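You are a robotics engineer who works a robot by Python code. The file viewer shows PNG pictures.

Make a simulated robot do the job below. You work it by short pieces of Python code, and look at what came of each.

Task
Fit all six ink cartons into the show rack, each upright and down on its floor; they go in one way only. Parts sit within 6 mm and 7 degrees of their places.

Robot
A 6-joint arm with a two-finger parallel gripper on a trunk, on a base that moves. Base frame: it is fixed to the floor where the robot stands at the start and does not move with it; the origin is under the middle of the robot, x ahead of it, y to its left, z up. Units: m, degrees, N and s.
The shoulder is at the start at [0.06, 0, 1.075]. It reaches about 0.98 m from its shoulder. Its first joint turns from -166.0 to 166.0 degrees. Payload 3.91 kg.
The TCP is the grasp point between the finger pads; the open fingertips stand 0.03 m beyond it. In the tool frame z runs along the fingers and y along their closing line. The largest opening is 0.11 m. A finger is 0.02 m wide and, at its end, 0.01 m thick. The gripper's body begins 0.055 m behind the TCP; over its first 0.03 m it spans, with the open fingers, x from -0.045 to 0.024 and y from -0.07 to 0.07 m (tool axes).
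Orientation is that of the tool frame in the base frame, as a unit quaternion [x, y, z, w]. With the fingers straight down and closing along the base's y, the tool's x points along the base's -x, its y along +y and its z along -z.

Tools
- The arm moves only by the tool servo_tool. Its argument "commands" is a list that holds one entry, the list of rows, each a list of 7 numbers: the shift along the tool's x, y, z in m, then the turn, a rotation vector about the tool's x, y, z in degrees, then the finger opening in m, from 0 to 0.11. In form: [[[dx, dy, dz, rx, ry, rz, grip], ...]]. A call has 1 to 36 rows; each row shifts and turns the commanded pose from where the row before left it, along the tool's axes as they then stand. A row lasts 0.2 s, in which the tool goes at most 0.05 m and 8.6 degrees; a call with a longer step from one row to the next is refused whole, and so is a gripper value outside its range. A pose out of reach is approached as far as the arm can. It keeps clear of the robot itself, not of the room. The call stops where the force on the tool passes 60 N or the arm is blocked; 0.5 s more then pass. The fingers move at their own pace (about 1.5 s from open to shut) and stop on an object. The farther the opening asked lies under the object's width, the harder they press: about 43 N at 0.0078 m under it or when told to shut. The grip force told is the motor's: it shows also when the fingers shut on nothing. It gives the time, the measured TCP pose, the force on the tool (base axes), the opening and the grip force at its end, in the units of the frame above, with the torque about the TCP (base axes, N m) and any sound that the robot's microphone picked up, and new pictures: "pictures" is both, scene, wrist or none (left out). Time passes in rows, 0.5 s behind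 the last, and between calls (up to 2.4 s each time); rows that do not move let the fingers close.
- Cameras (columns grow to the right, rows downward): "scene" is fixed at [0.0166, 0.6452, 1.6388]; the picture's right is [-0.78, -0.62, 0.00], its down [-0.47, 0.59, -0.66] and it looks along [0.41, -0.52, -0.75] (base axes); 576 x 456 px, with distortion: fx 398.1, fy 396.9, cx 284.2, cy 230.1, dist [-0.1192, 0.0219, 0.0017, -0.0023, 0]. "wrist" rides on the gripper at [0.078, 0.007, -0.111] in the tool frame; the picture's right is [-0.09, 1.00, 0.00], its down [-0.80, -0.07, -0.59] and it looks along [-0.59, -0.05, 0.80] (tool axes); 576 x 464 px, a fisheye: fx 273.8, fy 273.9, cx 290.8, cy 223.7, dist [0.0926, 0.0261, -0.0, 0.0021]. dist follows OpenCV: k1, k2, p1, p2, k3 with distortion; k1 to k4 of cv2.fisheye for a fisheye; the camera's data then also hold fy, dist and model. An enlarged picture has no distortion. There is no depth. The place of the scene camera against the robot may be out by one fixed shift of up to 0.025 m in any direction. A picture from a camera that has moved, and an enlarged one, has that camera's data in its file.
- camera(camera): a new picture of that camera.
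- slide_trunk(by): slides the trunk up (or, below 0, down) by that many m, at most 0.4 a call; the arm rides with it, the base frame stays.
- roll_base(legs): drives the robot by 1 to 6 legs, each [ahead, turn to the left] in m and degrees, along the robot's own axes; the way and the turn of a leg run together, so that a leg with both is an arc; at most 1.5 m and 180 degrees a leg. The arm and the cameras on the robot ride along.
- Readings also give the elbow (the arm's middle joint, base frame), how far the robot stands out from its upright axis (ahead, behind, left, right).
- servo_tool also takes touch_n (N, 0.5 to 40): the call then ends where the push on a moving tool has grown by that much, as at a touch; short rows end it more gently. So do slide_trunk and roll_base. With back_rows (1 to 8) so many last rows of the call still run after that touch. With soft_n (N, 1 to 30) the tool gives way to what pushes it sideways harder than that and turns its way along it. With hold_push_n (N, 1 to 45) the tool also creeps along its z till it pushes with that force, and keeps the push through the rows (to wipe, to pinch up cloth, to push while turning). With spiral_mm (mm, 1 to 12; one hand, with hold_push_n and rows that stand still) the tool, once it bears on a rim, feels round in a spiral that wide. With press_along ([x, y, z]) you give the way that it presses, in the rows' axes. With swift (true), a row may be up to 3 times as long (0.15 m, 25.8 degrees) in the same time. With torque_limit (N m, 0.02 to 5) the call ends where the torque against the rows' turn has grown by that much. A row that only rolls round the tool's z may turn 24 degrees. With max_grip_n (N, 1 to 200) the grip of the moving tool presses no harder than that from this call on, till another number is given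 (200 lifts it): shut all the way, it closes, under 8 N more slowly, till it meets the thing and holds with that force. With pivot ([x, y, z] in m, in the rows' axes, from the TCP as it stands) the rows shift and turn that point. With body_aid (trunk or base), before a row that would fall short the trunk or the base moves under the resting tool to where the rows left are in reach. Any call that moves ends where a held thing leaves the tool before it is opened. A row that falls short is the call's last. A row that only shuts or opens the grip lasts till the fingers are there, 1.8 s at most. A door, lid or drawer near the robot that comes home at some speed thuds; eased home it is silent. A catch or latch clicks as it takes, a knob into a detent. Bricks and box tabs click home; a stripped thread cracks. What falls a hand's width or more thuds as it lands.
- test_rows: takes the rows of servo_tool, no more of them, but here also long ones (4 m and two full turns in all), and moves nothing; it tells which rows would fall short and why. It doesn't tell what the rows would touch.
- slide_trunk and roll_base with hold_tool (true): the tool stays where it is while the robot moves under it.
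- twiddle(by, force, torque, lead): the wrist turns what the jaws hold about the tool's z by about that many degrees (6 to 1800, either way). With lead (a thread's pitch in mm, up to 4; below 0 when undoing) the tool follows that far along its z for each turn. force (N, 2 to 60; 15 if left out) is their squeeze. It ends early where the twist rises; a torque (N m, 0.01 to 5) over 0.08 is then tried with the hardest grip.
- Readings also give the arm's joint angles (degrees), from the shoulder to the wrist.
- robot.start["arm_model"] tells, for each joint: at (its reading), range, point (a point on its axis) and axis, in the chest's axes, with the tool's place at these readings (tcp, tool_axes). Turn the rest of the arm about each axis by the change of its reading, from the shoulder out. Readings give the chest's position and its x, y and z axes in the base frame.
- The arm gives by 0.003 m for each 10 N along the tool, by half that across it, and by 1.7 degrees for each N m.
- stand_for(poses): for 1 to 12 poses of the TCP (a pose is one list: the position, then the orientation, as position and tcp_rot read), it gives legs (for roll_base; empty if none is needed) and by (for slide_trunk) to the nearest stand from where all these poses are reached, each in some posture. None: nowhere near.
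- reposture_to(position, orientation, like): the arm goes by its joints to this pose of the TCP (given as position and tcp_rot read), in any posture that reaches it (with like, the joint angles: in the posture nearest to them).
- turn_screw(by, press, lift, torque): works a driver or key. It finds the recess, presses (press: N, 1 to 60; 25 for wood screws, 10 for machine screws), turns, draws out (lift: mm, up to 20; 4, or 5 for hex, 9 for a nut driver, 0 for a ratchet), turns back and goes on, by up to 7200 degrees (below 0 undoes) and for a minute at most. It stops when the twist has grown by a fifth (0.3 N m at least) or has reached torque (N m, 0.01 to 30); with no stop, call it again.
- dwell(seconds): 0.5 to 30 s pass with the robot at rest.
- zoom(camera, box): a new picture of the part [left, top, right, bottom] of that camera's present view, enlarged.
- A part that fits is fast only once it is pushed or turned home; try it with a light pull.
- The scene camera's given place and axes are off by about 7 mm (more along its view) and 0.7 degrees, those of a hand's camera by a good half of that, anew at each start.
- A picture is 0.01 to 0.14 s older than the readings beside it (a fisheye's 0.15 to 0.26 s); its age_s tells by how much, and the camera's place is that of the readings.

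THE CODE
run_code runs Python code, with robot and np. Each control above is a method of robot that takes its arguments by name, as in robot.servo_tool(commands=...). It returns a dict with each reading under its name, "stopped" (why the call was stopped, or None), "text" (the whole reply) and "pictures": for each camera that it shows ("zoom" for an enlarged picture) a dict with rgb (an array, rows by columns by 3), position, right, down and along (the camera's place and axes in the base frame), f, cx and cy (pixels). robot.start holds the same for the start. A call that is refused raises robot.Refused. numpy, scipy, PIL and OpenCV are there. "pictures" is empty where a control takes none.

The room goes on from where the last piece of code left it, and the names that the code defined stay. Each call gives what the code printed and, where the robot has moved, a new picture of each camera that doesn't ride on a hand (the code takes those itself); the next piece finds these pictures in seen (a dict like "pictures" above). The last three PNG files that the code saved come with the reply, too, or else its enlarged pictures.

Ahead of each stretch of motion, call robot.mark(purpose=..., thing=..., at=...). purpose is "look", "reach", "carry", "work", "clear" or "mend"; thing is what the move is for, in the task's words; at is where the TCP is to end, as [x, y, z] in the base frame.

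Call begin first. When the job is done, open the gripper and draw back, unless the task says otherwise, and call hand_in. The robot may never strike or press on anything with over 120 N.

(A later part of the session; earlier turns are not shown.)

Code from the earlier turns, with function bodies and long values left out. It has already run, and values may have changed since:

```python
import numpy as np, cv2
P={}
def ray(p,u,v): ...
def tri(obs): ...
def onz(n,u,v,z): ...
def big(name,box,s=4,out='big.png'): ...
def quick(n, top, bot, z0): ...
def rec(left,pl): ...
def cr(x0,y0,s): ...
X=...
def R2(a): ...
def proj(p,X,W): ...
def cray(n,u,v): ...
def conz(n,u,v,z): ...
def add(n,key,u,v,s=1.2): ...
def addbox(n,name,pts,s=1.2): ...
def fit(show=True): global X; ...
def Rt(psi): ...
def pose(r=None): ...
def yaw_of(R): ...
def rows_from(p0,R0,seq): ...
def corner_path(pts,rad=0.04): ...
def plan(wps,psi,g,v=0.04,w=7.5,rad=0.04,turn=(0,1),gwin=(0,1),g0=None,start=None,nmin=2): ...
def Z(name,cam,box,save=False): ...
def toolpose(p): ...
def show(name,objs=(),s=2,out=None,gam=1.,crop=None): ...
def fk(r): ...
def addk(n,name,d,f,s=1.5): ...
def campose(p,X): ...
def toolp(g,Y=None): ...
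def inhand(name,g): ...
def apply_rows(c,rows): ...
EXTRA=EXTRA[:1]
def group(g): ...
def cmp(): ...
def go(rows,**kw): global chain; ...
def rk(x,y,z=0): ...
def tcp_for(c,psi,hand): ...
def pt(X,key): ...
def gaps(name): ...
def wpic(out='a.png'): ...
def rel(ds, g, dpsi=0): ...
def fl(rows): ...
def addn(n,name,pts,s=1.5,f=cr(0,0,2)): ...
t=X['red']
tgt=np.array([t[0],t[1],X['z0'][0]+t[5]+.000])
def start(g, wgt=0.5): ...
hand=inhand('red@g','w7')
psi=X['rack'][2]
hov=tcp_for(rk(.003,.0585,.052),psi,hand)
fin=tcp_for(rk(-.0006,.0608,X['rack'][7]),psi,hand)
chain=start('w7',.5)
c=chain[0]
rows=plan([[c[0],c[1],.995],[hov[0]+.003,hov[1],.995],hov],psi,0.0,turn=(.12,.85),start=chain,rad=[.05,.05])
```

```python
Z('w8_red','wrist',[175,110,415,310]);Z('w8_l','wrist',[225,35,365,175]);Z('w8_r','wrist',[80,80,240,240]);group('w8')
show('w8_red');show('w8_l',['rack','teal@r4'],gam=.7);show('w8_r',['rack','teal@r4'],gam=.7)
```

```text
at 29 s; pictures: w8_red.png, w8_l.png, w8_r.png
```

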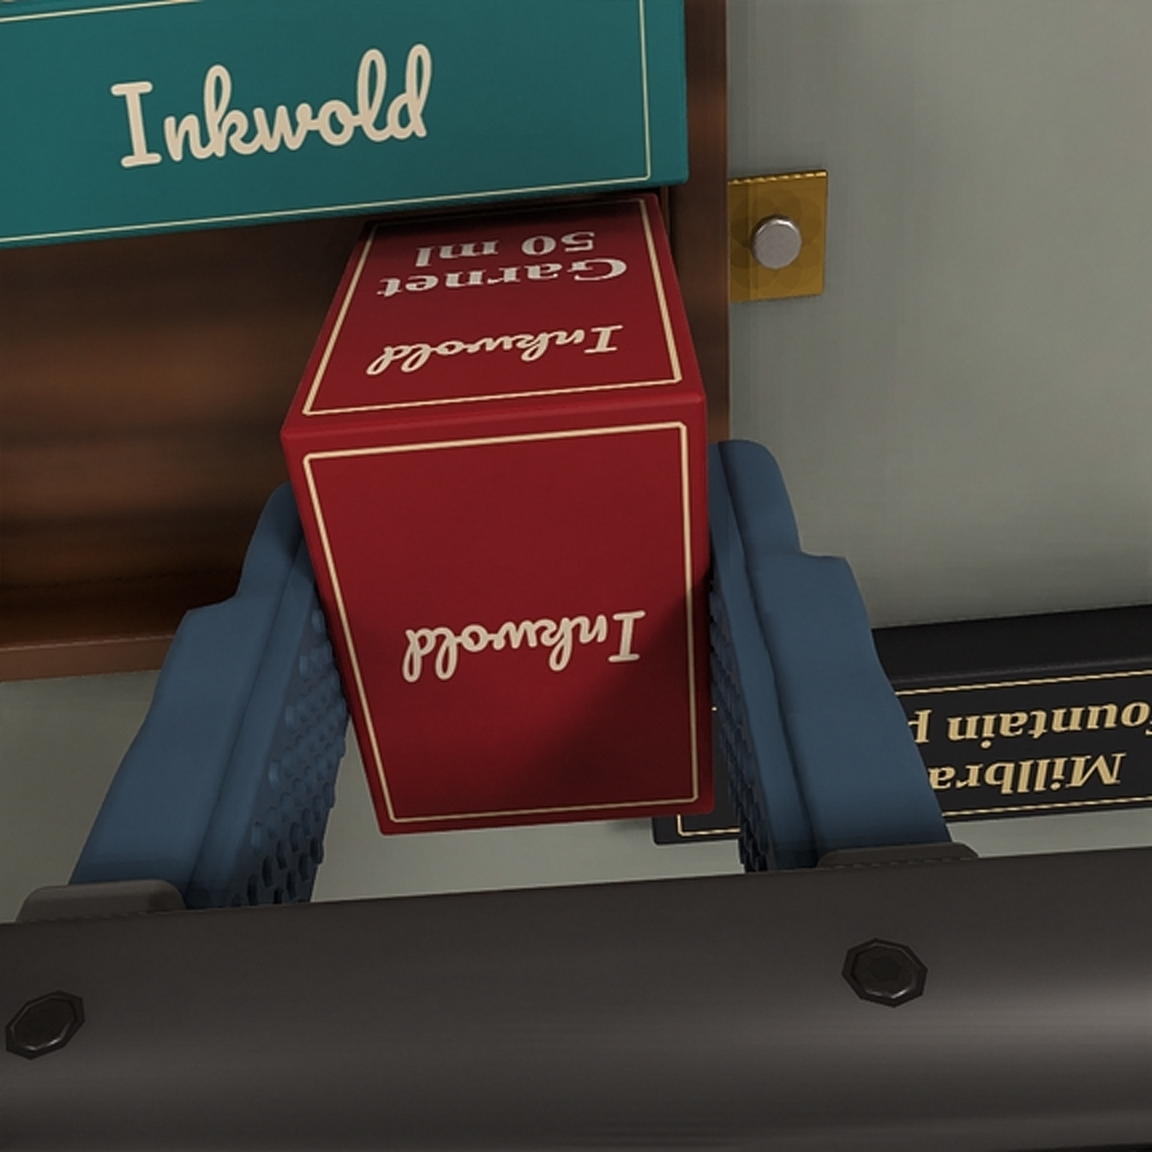

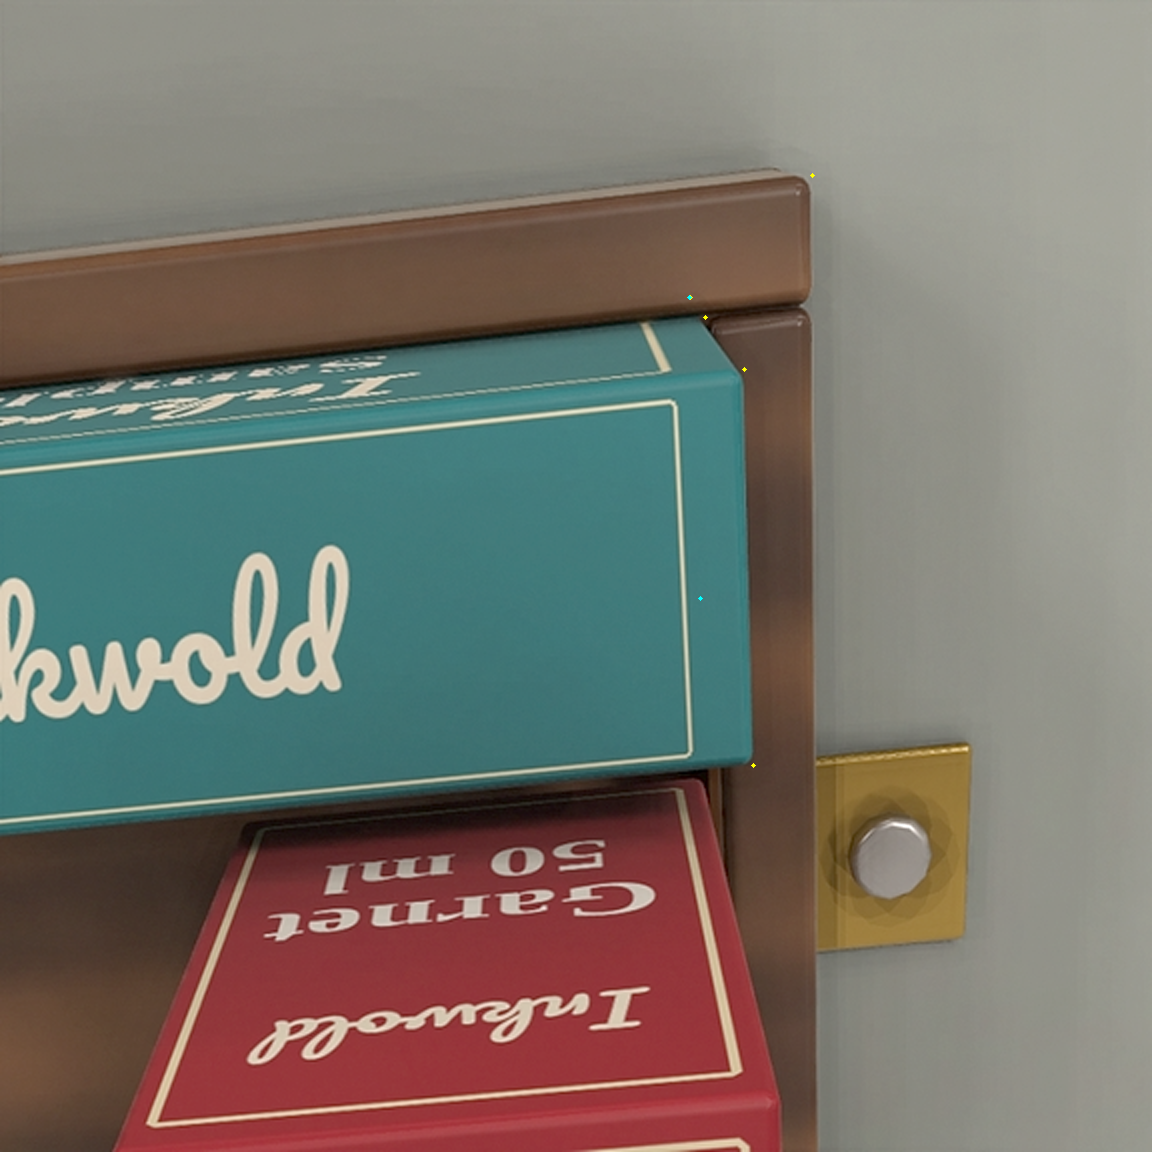

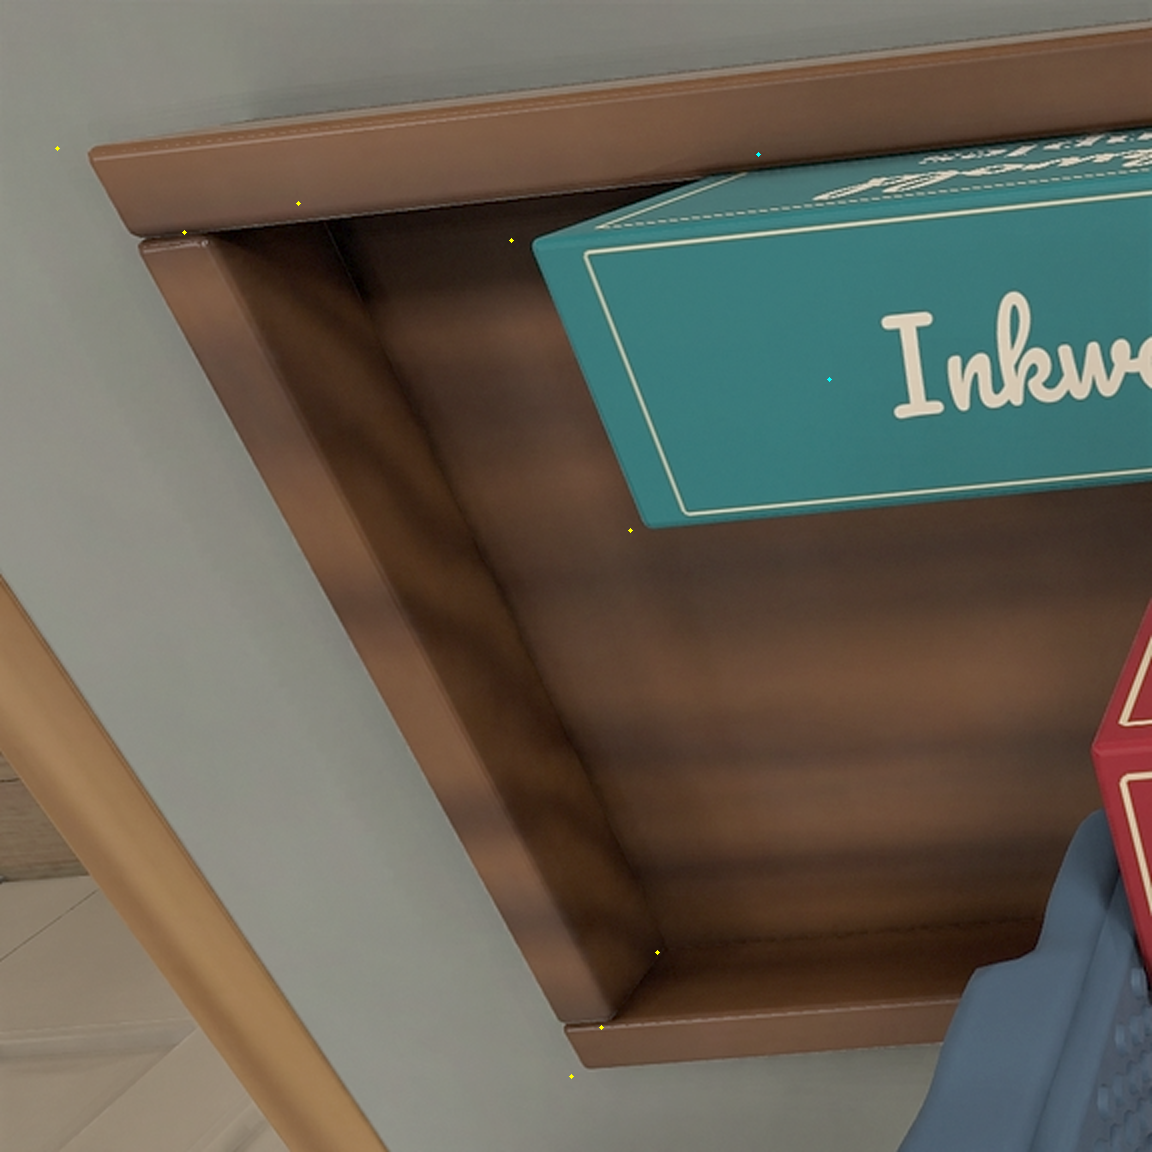

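```python
f=cr(0,0,2)
addn('w8_l','teal@r4',[(742,372,1),(752,762,1)],2);addn('w8_r','teal@r4',[(529,242,1),(647,529,1)],2)
addk('w8_l','rack',{('ot',-1,1):(810,178),('it',-1,1):(706,316)},f,2.5)
addk('w8_r','rack',{('ot',-1,-1):(85,150),('it',-1,-1):(208,233),('it',1,-1):(615,1021),('ot',1,-1):(585,1070),('if',1,-1):(666,947)},f,2)
fit(False);cmp();gaps('teal@r4')
def held(g,hand,nm):
    p,R=toolp(g);L,W,H=X[nm][3:6];M=R2(-X['rack'][2]);Q=R@hand[1]
    c=M@(p+R@hand[0]-rk(0,0,X['rack'][7]));cs=np.array([c+M@Q@[i*L/2,j*W/2,0] for i in(-1,1) for j in(-1,1)])*1000
    B=M@Q;print('held centre',np.round(c*1000,1),'x %.1f..%.1f y %.1f..%.1f z %.1f..%.1f'%(cs[:,0].min(),cs[:,0].max(),cs[:,1].min(),cs[:,1].max(),cs[:,2].min(),cs[:,2].max()),'yaw %.2f'%np.degrees(np.arctan2(B[1,0],B[0,0])),'up',B[:,2]);return c
c=held('w8',hand,'red')
```

```text
w0 fit [ 0.3687 -0.2202  1.1426] fit-chain mm [ 0.2 -0.2 -0.4] rot [0.04 0.07 0.04] chain z [ 0.  0. -1.]
w1 fit [0.6983 0.0016 0.9965] fit-chain mm [1.1 0.4 0.9] rot [ 0.1   0.24 -0.18] chain z [ 0.002  0.    -1.   ]
w2 fit [0.7011 0.0015 0.9038] fit-chain mm [ 1.4  1.1 -1.2] rot [-0.07  0.1   0.07] chain z [ 0.0036 -0.002  -1.    ]
w3 fit [ 0.3956 -0.0542  0.9538] fit-chain mm [0.  0.  2.8] rot [-0.16  0.12 -0.04] chain z [ 0. -0. -1.]
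w4 fit [ 0.3975 -0.0542  0.9159] fit-chain mm [-1.3 -0.9 -1.5] rot [-0.17  0.13 -0.07] chain z [ 0.  0. -1.]
w5 fit [ 0.3957 -0.0515  0.9158] fit-chain mm [ 0.2 -0.8 -1.1] rot [-0.24  0.1   0.01] chain z [ 0.  0. -1.]
w6 fit [0.7471 0.1293 0.9774] fit-chain mm [-1.6  0.2  2.4] rot [ 0.04  0.02 -0.09] chain z [ 0.  0. -1.]
w7 fit [0.7484 0.1273 0.9112] fit-chain mm [-0.1 -0.9 -1.1] rot [0.04 0.05 0.07] chain z [ 0.  0. -1.]
w8 fit [ 0.4438 -0.0235  0.9649] fit-chain mm [0.7 0.  1.5] rot [-0.28  0.34  0.1 ] chain z [ 0.  0. -1.]
teal@r4 x -60.3..-32.2  y -20.3..82.9 yaw 90.05 | walls x +-60.4 y +-83.2 sign from 31.1 38.4
held centre [ 3.3 58.2 45.5] x -25.7..32.2 y 36.6..79.8 z 45.2..45.8 yaw 0.07 up [0.0066 0.0056 1.    ]
at 29 s; pictures: none, as the robot has not moved
```

```python
def lower(c,way,g=0,touch=5,dpsi=0):
    # way: carton-bottom-centre waypoints in the rack frame (mm), from c (m)
    global chain
    pts=[c*1000]+[np.array(w,float) for w in way];ds=[]
    for a,b in zip(pts[:-1],pts[1:]):
        n=int(np.ceil(np.linalg.norm(b-a)/5.));ds+=[R2(X['rack'][2])@(b-a)/1000/n]*n
    rows=rel(ds,g)
    if dpsi: rows[0][5]=-dpsi
    return go(fl(rows),touch_n=touch)
robot.mark(purpose='carry',thing='red ink carton',at=tcp_for(rk(-.0006,.0608,X['rack'][7]),psi,hand).tolist())
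lower(c,[(-.6,59.6,36),(-.6,59.6,19),(-.6,60.9,6),(-.6,60.9,-2)])
Z('w9_red','wrist',[175,110,415,310]);Z('w9_l','wrist',[235,15,395,175]);Z('w9_r','wrist',[40,70,240,270]);group('w9')
show('w9_red');show('w9_l',['rack','teal@r4'],gam=.7);show('w9_r',['rack','teal@r4'],gam=.7)
```

```text
12 rows; stopped stopped in row 12: the force on the tool changed by as much as was asked; the commanded pose now lies on the row's line, as far along as the tool got | p [ 0.4376 -0.0204  0.92  ] yaw 0.46 z [ 0.004 -0.006 -1.   ] F [-0.1, -3.9, -0.8] T [-0.18, 0.0, -0.01] grip 0.0432 34.3 J [3.0, 20.4, 0.0, 132.3, -0.6, 27.1, -2.9]
["joints allow a turn about the tool's z of: [170.0, -170.0]", "stopped in row 12: the force on the tool changed by as much as was asked; the commanded pose now lies on the row's line, as far along as the tool got"]
chain [ 0.4392 -0.0209  0.9159] 0.42
at 32 s; pictures: scene, w9_red.png, w9_l.png, w9_r.png
```

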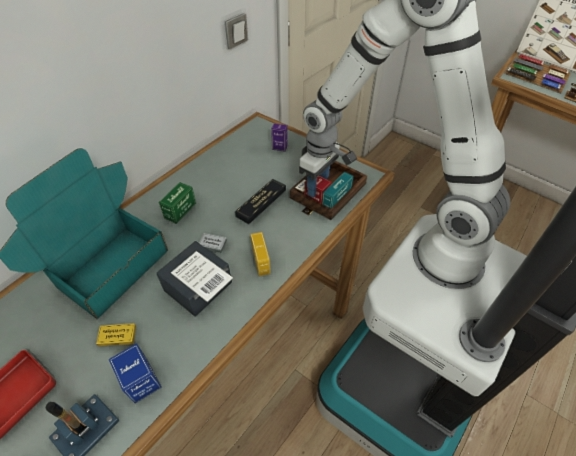

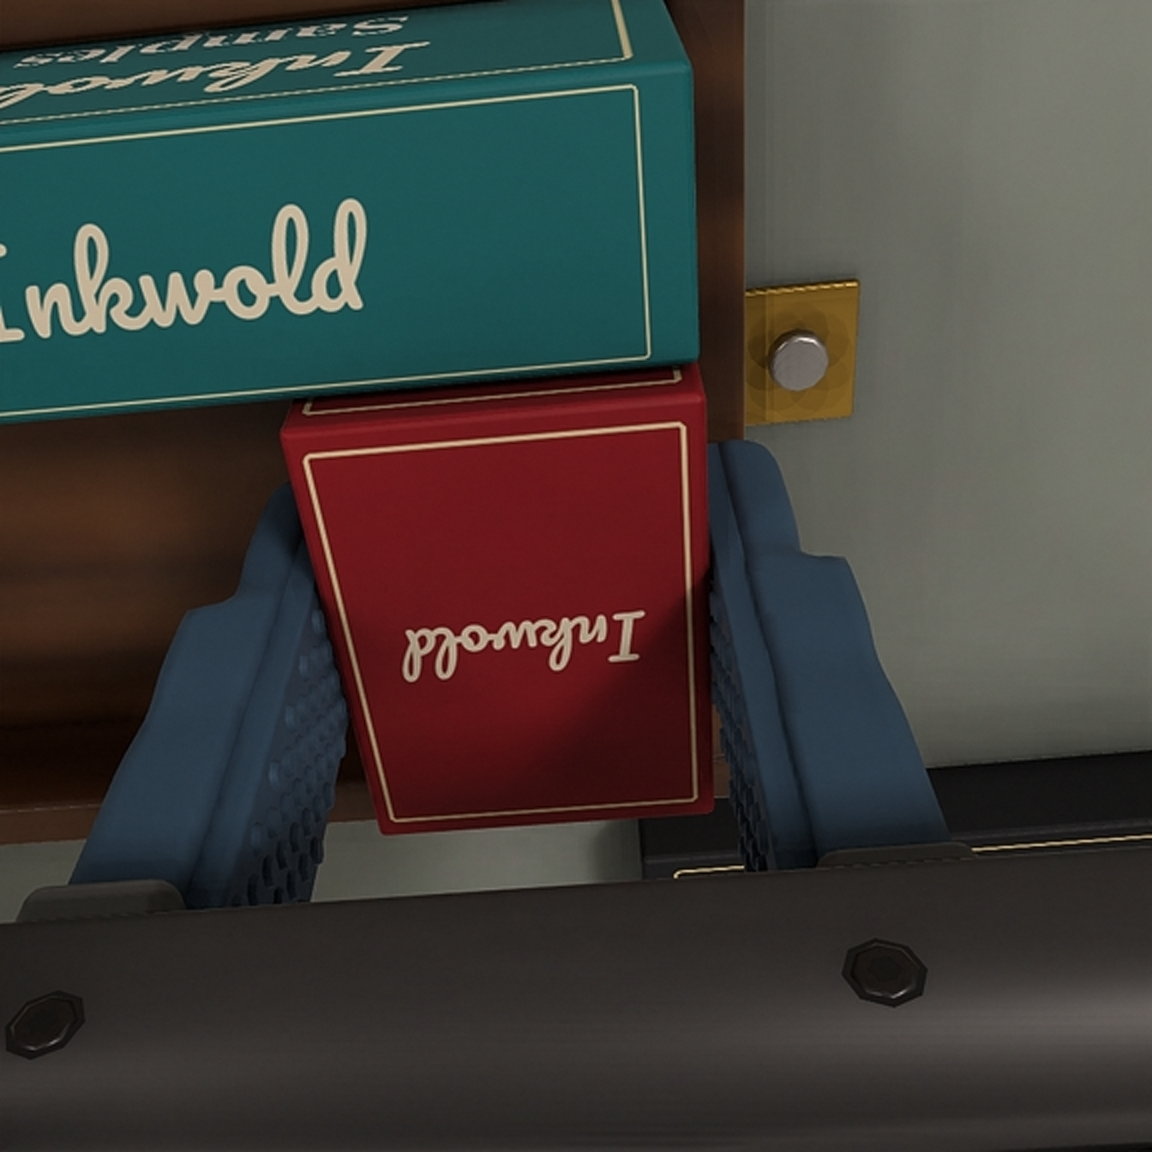

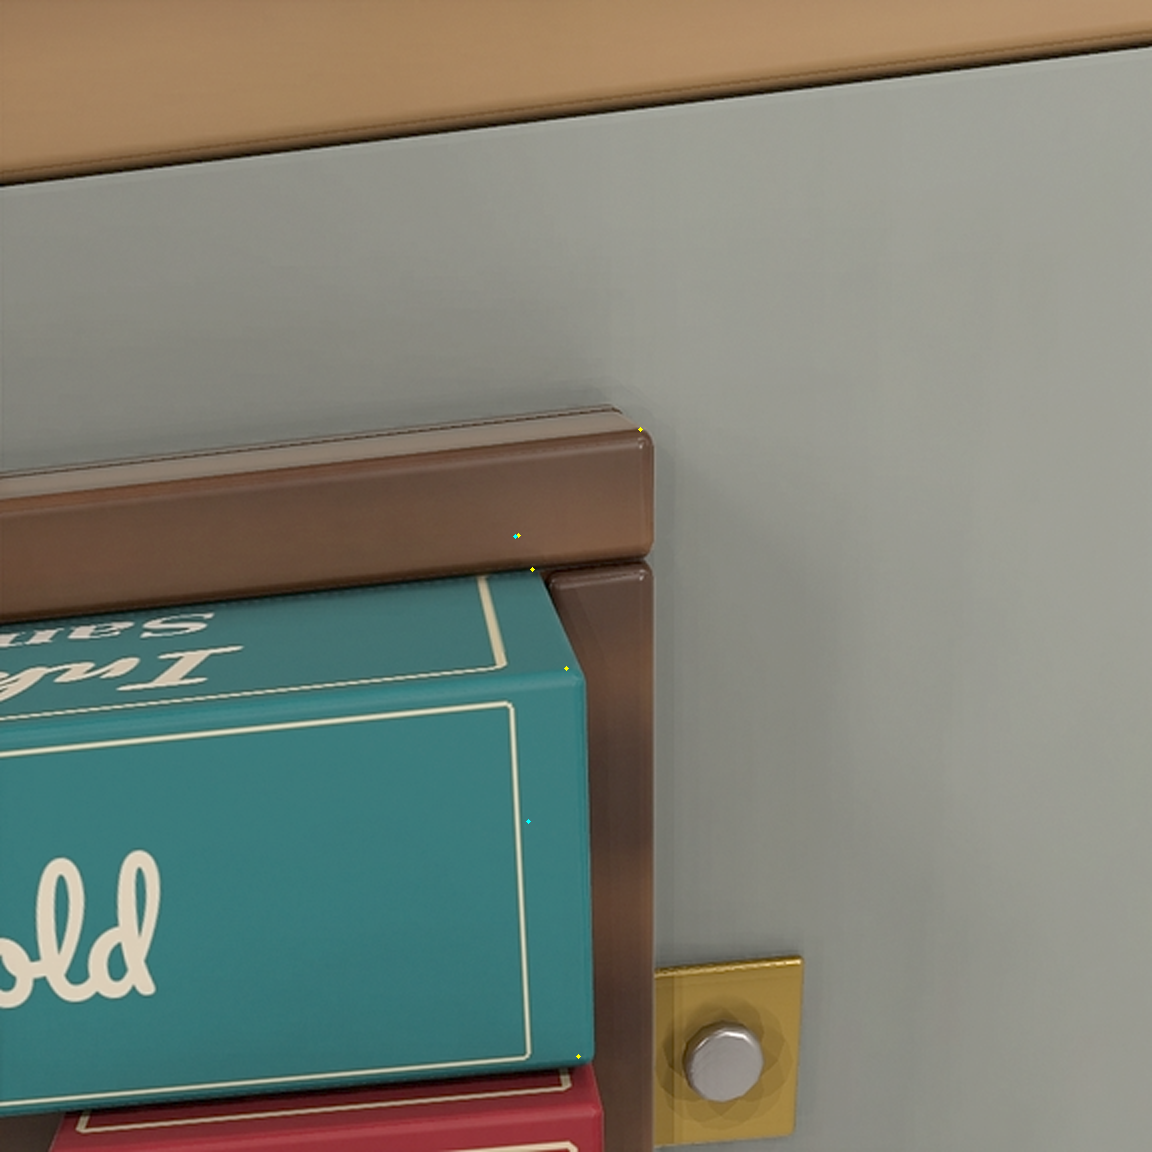

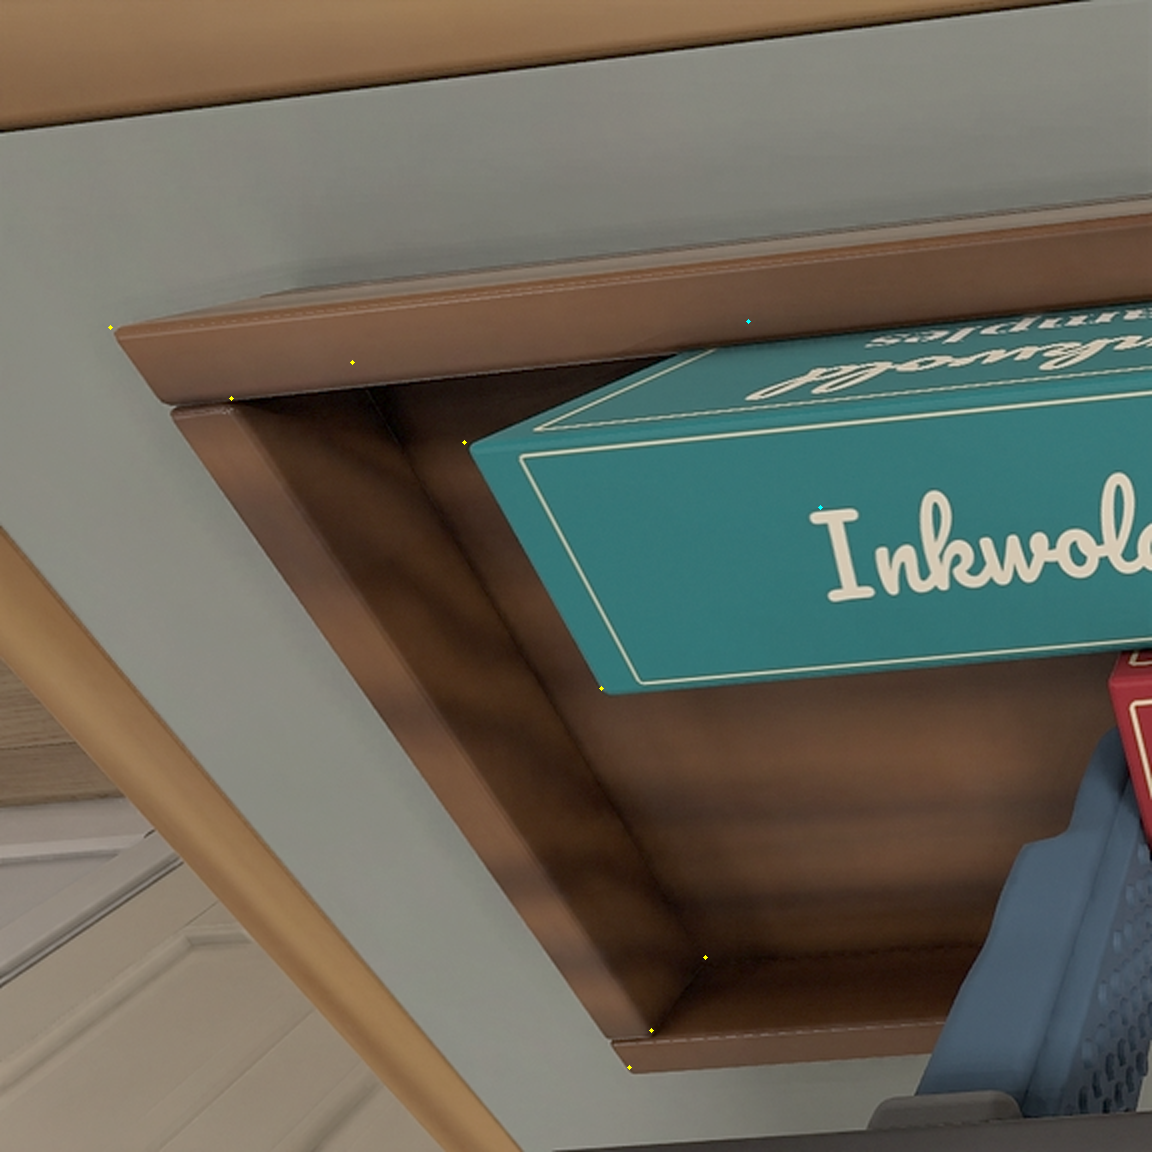

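```python
addn('w9_l','teal@r4',[(583,674,1),(594,1060,1)],2);addn('w9_r','teal@r4',[(467,446,1),(606,695,1)],2)
addk('w9_l','rack',{('ot',-1,1):(653,433),('it',-1,1):(545,572)},f,2.5)
addk('w9_r','rack',{('ot',-1,-1):(110,331),('it',-1,-1):(231,401),('it',1,-1):(652,1036),('ot',1,-1):(630,1075),('if',1,-1):(708,960)},f,2)
fit(False);gaps('teal@r4');c=held('w9',hand,'red');print(toolp('w9')[0])
```

```text
teal@r4 x -60.3..-32.2  y -20.3..83.0 yaw 90.06 | walls x +-60.4 y +-83.2 sign from 31.1 38.4
held centre [-1.4 61.3  0.3] x -30.4..27.5 y 39.7..82.9 z 0.1..0.4 yaw 0.03 up [-0.0009  0.0068  1.    ]
[ 0.4386 -0.0202  0.9197]
at 32 s; pictures: none, as the robot has not moved
```

```python
p=toolp('w9')[0];chain=(p+[0,.0003,0],Rt(.42));X['red@r']=np.array([*rk(c[0],c[1])[:2],X['rack'][2]])
EXTRA.append(lambda Y,v=X['red@r'].copy():(Y['red@r']-v)/[.003,.003,2])
robot.mark(purpose='clear',thing='red ink carton',at=p.tolist())
go([[0,0,0,0,0,0,.058]])
t=X['yellow'];psi=t[2]-180;g=np.array([t[0],t[1],X['z0'][0]+t[5]+.007])+R2(psi)@[.029,0,0];hov=np.array([g[0],g[1],.965])
robot.mark(purpose='reach',thing='yellow ink carton',at=g.tolist())
c=chain[0]
rows=plan([[c[0],c[1],.99],[hov[0],hov[1]-.02,.985],hov],psi,.058,turn=(.2,.95),start=chain,rad=[.035,.03])
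go(rows)
w=wpic()
Z('s10_rack','scene',[281,135,377,231]);show('s10_rack',['teal@r4','red@r'],gam=.7)
Z('w10_yel','wrist',[205,40,365,220]);group('w10');show('w10_yel',['yellow'])
```

```text
1 rows; stopped None | p [ 0.4377 -0.0203  0.92  ] yaw 0.46 z [ 0.004 -0.006 -1.   ] F [0.5, 0.6, -0.6] T [0.01, 0.02, -0.02] grip 0.0585 0.0 J [3.0, 20.5, 0.0, 132.2, -0.6, 27.1, -2.9]
['mean force: [-0.22, -0.18, -0.19]', "joints allow a turn about the tool's z of: [170.0, -170.0]"]
chain [ 0.4386 -0.0199  0.9197] 0.42
12 rows; stopped None | p [0.4528 0.21   0.9654] yaw -38.07 z [ 0.0031 -0.0032 -1.    ] F [0.7, -0.4, -0.5] T [-0.02, 0.04, 0.01] grip 0.0585 0.1 J [-28.1, 21.4, 0.0, 119.3, -0.3, 39.1, 66.4]
["joints allow a turn about the tool's z of: [100.0, -240.0]"]
chain [0.4517 0.21   0.965 ] -38.04
cam tcp [0.4527 0.2115 0.9656] fk [0.4526 0.2088 0.966 ]
at 35 s; pictures: scene, a.png, s10_rack.png, w10_yel.png
```

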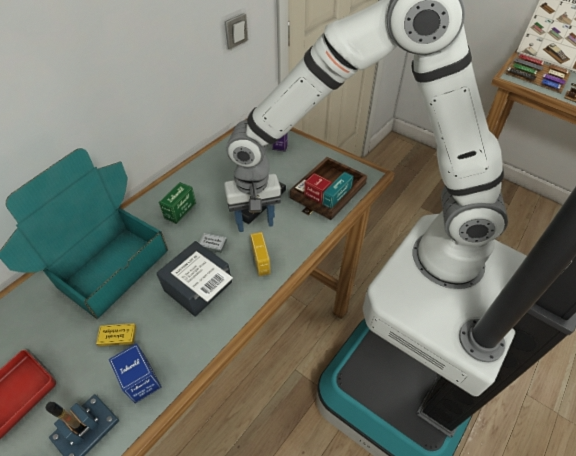

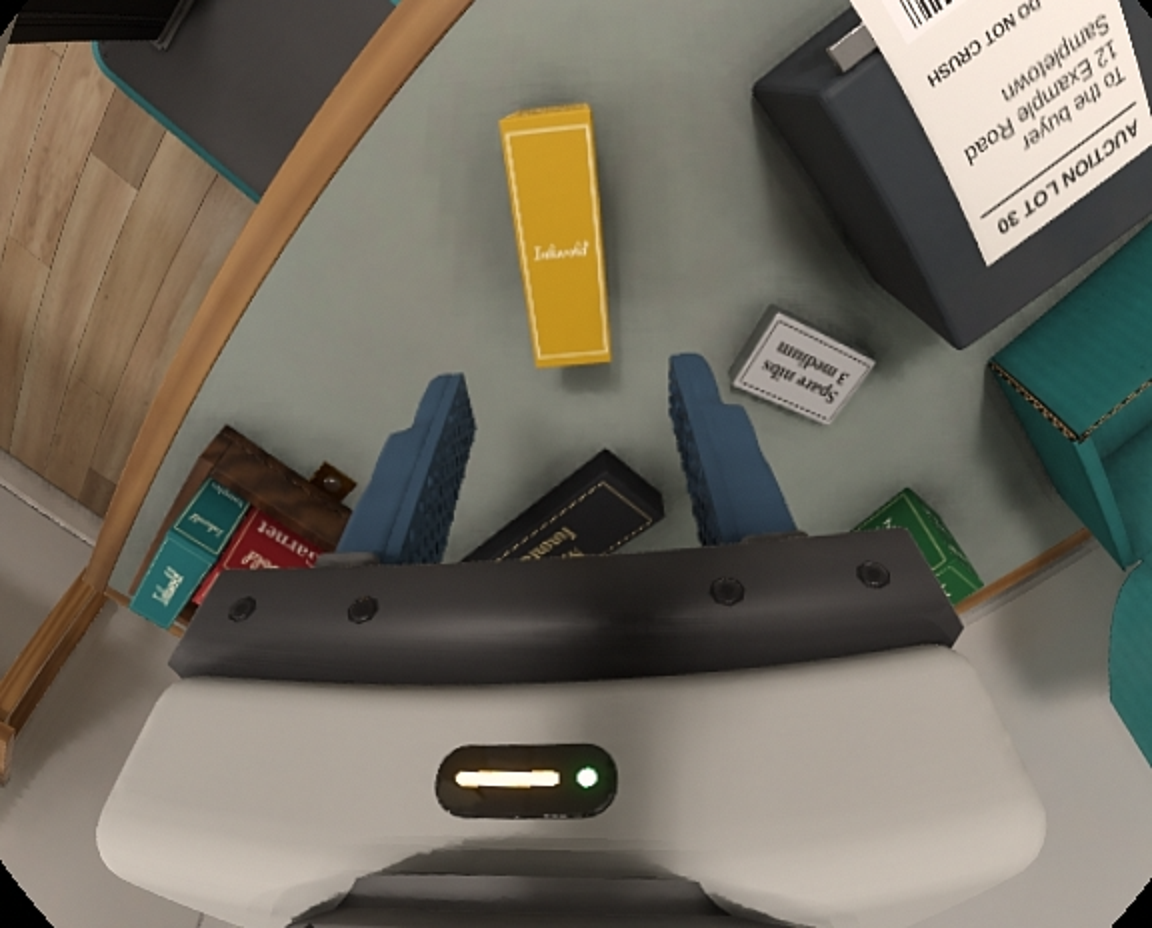

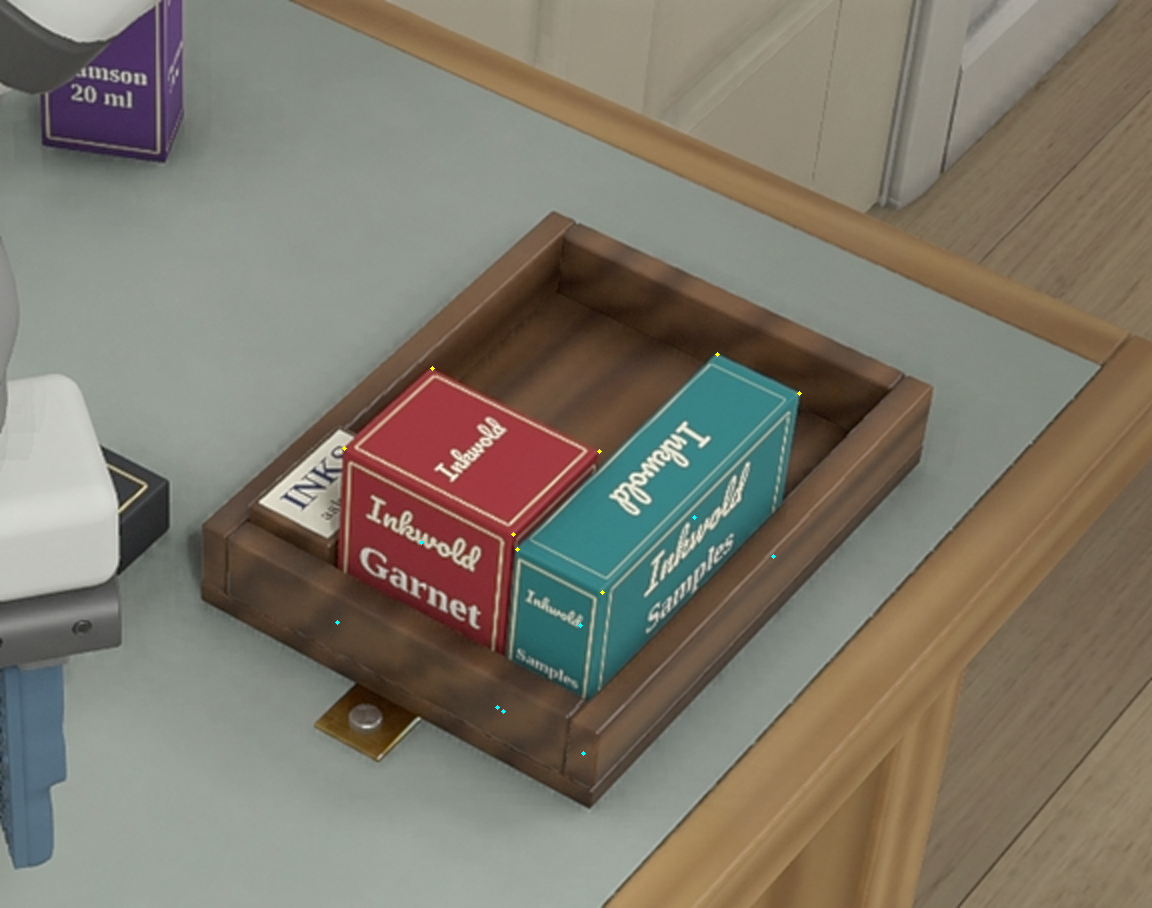

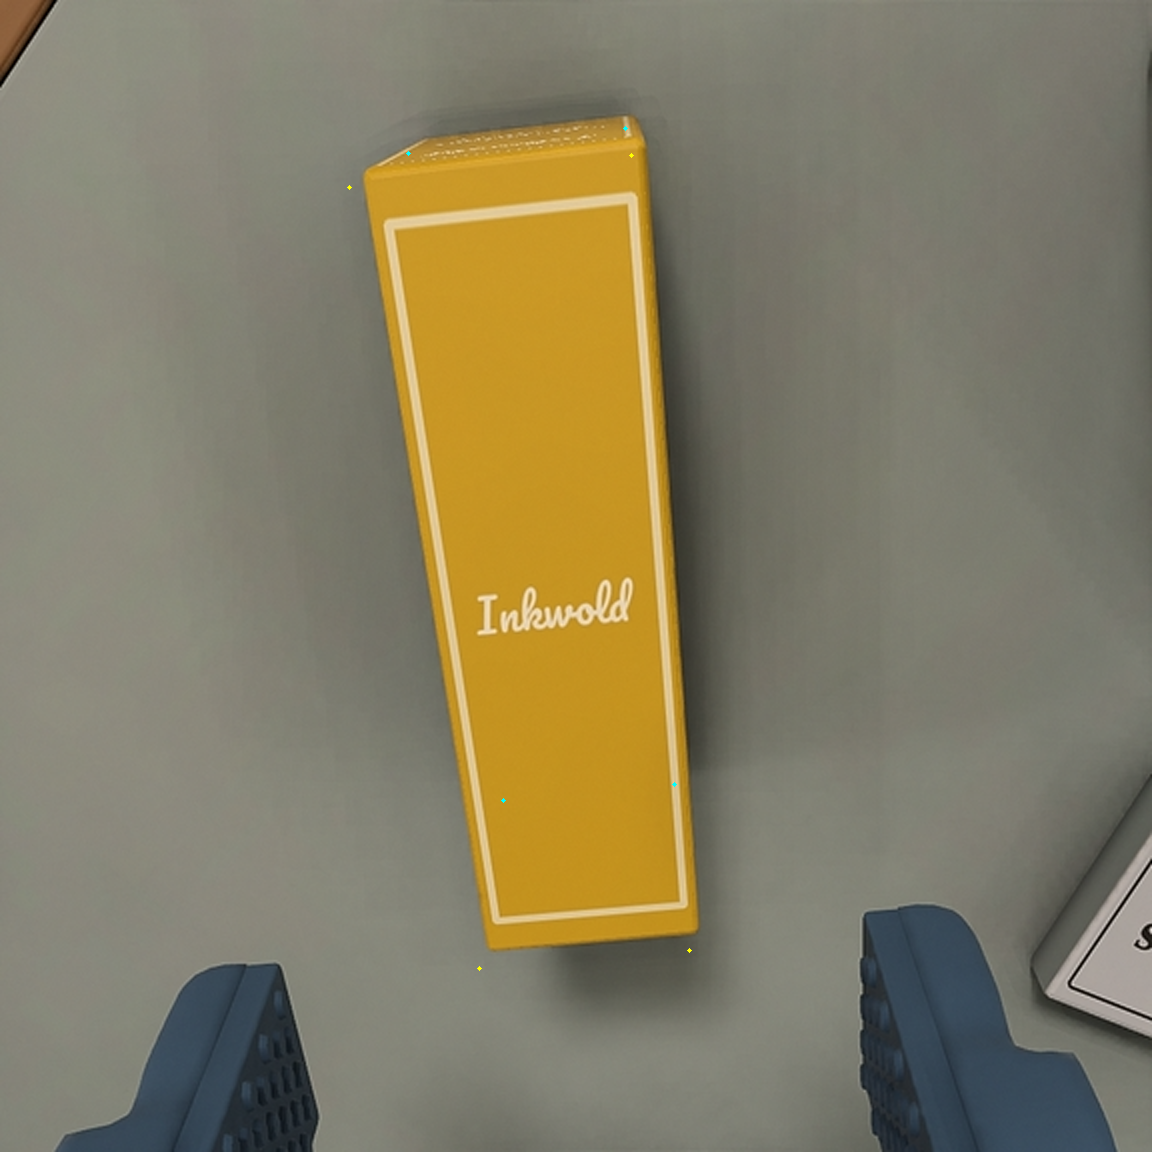

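```python
addn('w10_yel','yellow',[(362,173,1),(646,143,1),(489,951,1),(699,932,1),(634,115,0)])
addn('s10_rack','red@r',[(433,369,1),(600,452,1),(513,535,1),(344,449,1)],1.2)
fit(False);gaps('red@r');print(X['yellow'],toolp('w10')[0])
t=X['yellow'];psi=t[2]-180;tgt=np.array([t[0],t[1],X['z0'][0]+t[5]+.007])+R2(psi)@[.029,0,0]
b=conz('s_yellow',260,390,X['z0'][0]);o,d=cray('s_yellow',245,303);top=o+d*np.dot((b-o)[:2],d[:2])/np.dot(d[:2],d[:2])
c2=conz('s_yellow',92,193,top[2]);print('parcel',top,c2,Rt(psi).T@(top-tgt),Rt(psi).T@(c2-tgt))
assert min((Rt(psi).T@(top-tgt))[1],(Rt(psi).T@(c2-tgt))[1])>.055 and top[2]<tgt[2]+.04
chain=start('w10',.7)
robot.mark(purpose='reach',thing='yellow ink carton',at=tgt.tolist())
go(plan([[tgt[0],tgt[1],.94],tgt],psi,.058,v=.025,start=chain,rad=.01)+[[0,0,0,0,0,0,0]],max_grip_n=40)
Z('w11_yel','wrist',[170,40,400,290]);group('w11')
show('w11_yel',['yellow'])
```

```text
red@r x -30.8..27.3  y 39.9..83.2 yaw -0.17 | walls x +-60.4 y +-83.3 sign from 31.1 38.4
[  0.429    0.2282 141.9586   0.0876   0.028    0.0556] [0.4527 0.2104 0.9675]
parcel [0.4406 0.3192 0.9163] [0.5467 0.3174 0.9163] [ 0.0759  0.0787 -0.011 ] [-0.0088  0.1427 -0.011 ]
5 rows; stopped None | p [0.4529 0.2092 0.9039] yaw -37.92 z [ 0.0025  0.0012 -1.    ] F [0.5, 0.2, 0.6] T [-0.02, -0.03, -0.01] grip 0.0271 42.7 J [-28.1, 28.5, 0.0, 120.9, -0.2, 30.4, 66.3]
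["joints allow a turn about the tool's z of: [100.0, -240.0]"]
chain [0.4519 0.2104 0.9052] -38.04
at 37 s; pictures: scene, w11_yel.png
```

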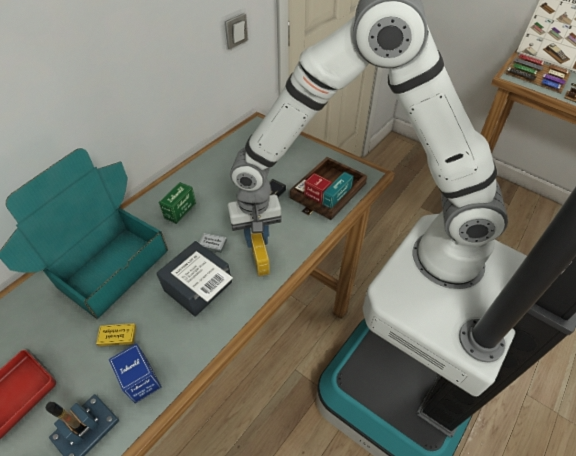

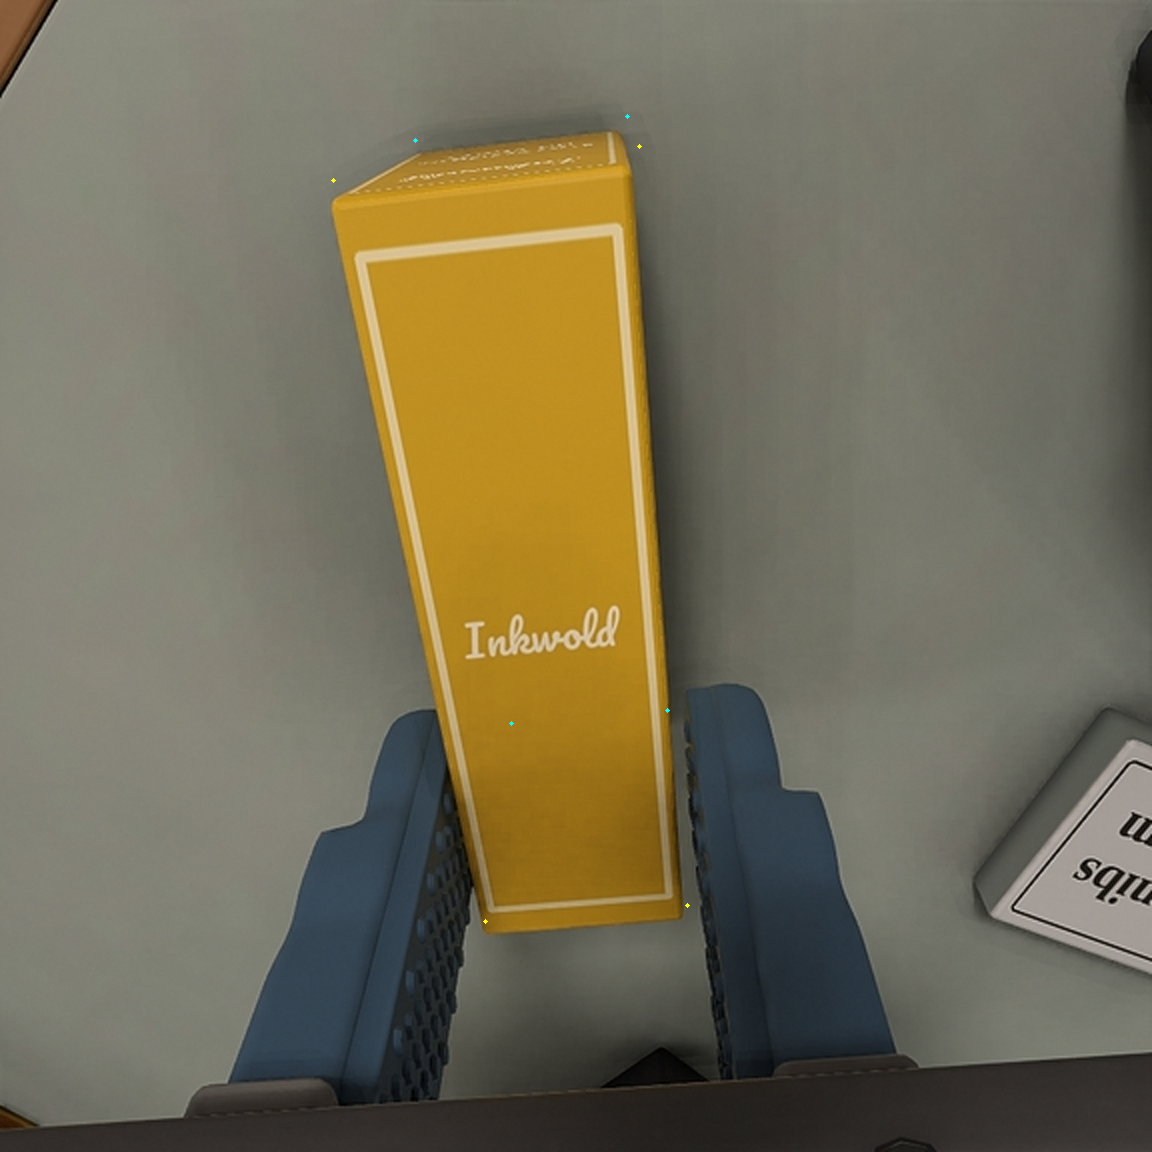

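```python
Z('w11_yel','wrist',[170,40,400,290]);group('w11');print(P['w11_yel']['age_s'],toolp('w11')[0])
show('w11_yel',['yellow'])
```

```text
0.22 [0.4537 0.2097 0.9045]
at 37 s; pictures: w11_yel.png
```

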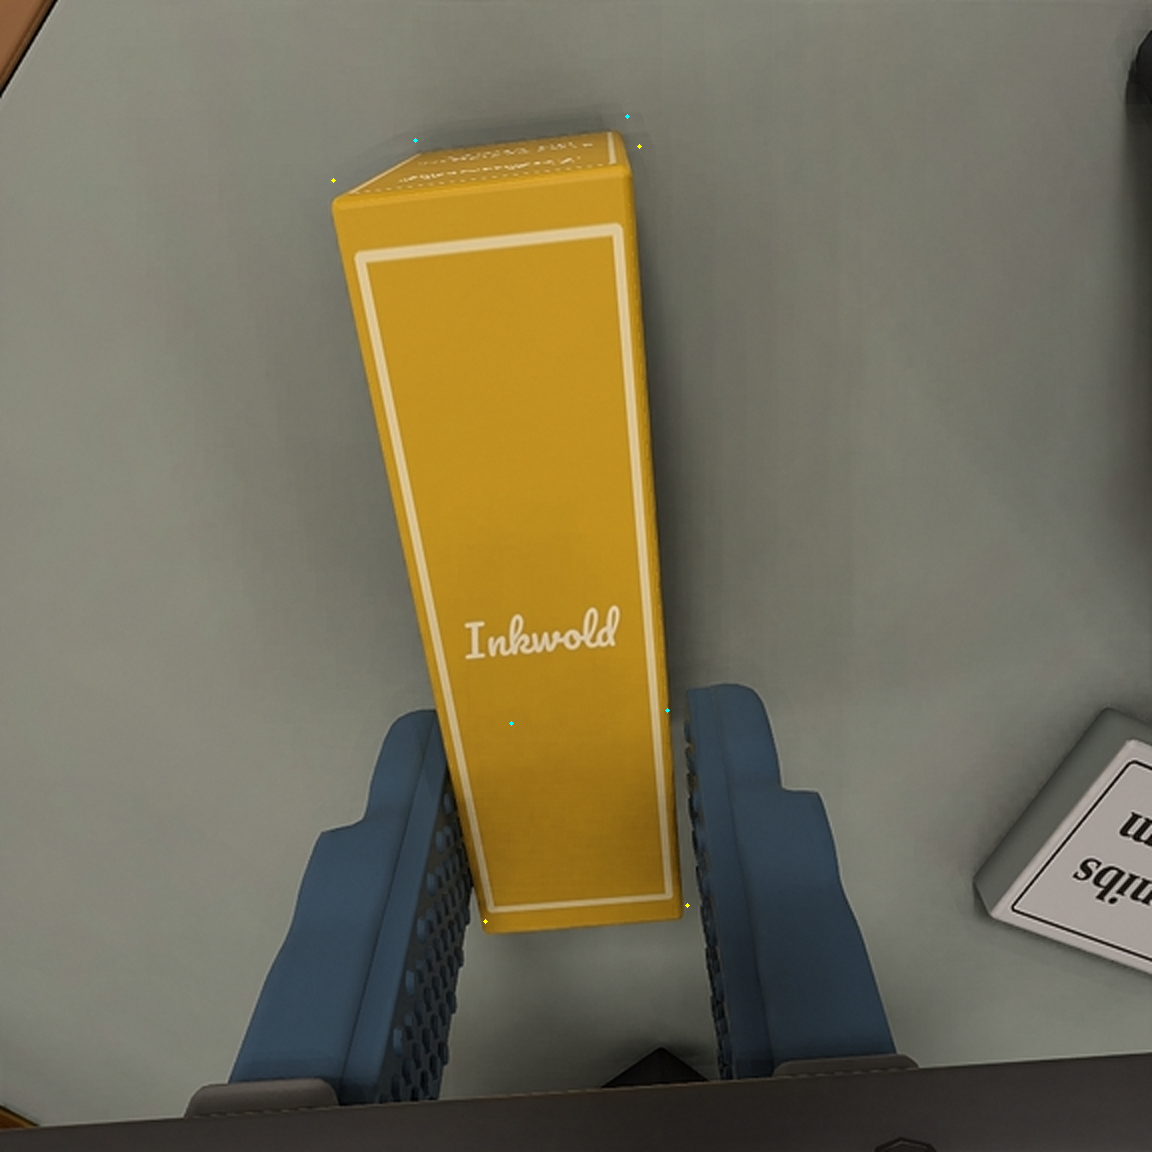

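```python
addn('w11_yel','yellow',[(331,202,1),(631,166,1),(484,934,1),(683,917,1),(622,129,0)])
fit(False);hand=inhand('yellow','w11');print(hand,toolp('w11')[0])
hand=(hand[0]*[1,0,1],hand[1])
psi=X['rack'][2]
hov=tcp_for(rk(.018,.0175,.049),psi,hand);fin=tcp_for(rk(.0146,.0234,X['rack'][7]),psi,hand)
chain=start('w11',.5);c=chain[0]
robot.mark(purpose='carry',thing='yellow ink carton',at=fin.tolist())
rows=plan([[c[0],c[1],1.008],[hov[0],hov[1],1.008],hov],psi,0.0,turn=(.15,.7),start=chain,rad=[.06,.02],v=.035)+[[0,0,0,0,0,0,0]]
print(hov,robot.test_rows(commands=[rows])['text'])
go(rows)
w=wpic()
Z('w12_yel','wrist',[170,40,400,290]);group('w12');show('w12_yel',['teal@r4','red@r'],gam=.8)
Z('w12_all','wrist',[90,0,420,260]);group('w12');show('w12_all',['rack','teal@r4','red@r'],gam=.7)
```

```text
(array([ 0.0296, -0.0012,  0.0611]), array([[ 1.    ,  0.0002, -0.0017],
       [ 0.0002, -1.    ,  0.0017],
       [-0.0017, -0.0017, -1.    ]])) [0.453  0.2107 0.904 ]
[ 0.4878 -0.0642  0.953 ] every row is in reach
16 rows; stopped None | p [ 0.489  -0.0648  0.9525] yaw 0.46 z [ 0.002  0.002 -1.   ] F [-0.2, 1.0, -0.7] T [0.0, -0.01, -0.03] grip 0.0272 42.9 J [8.6, 21.7, 0.0, 121.8, 0.1, 36.5, -9.2]
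["joints allow a turn about the tool's z of: [180.0, -160.0]"]
chain [ 0.4878 -0.0642  0.953 ] 0.41
cam tcp [ 0.4893 -0.0644  0.9515] fk [ 0.488  -0.0649  0.9525]
at 41 s; pictures: scene, a.png, w12_yel.png, w12_all.png
```

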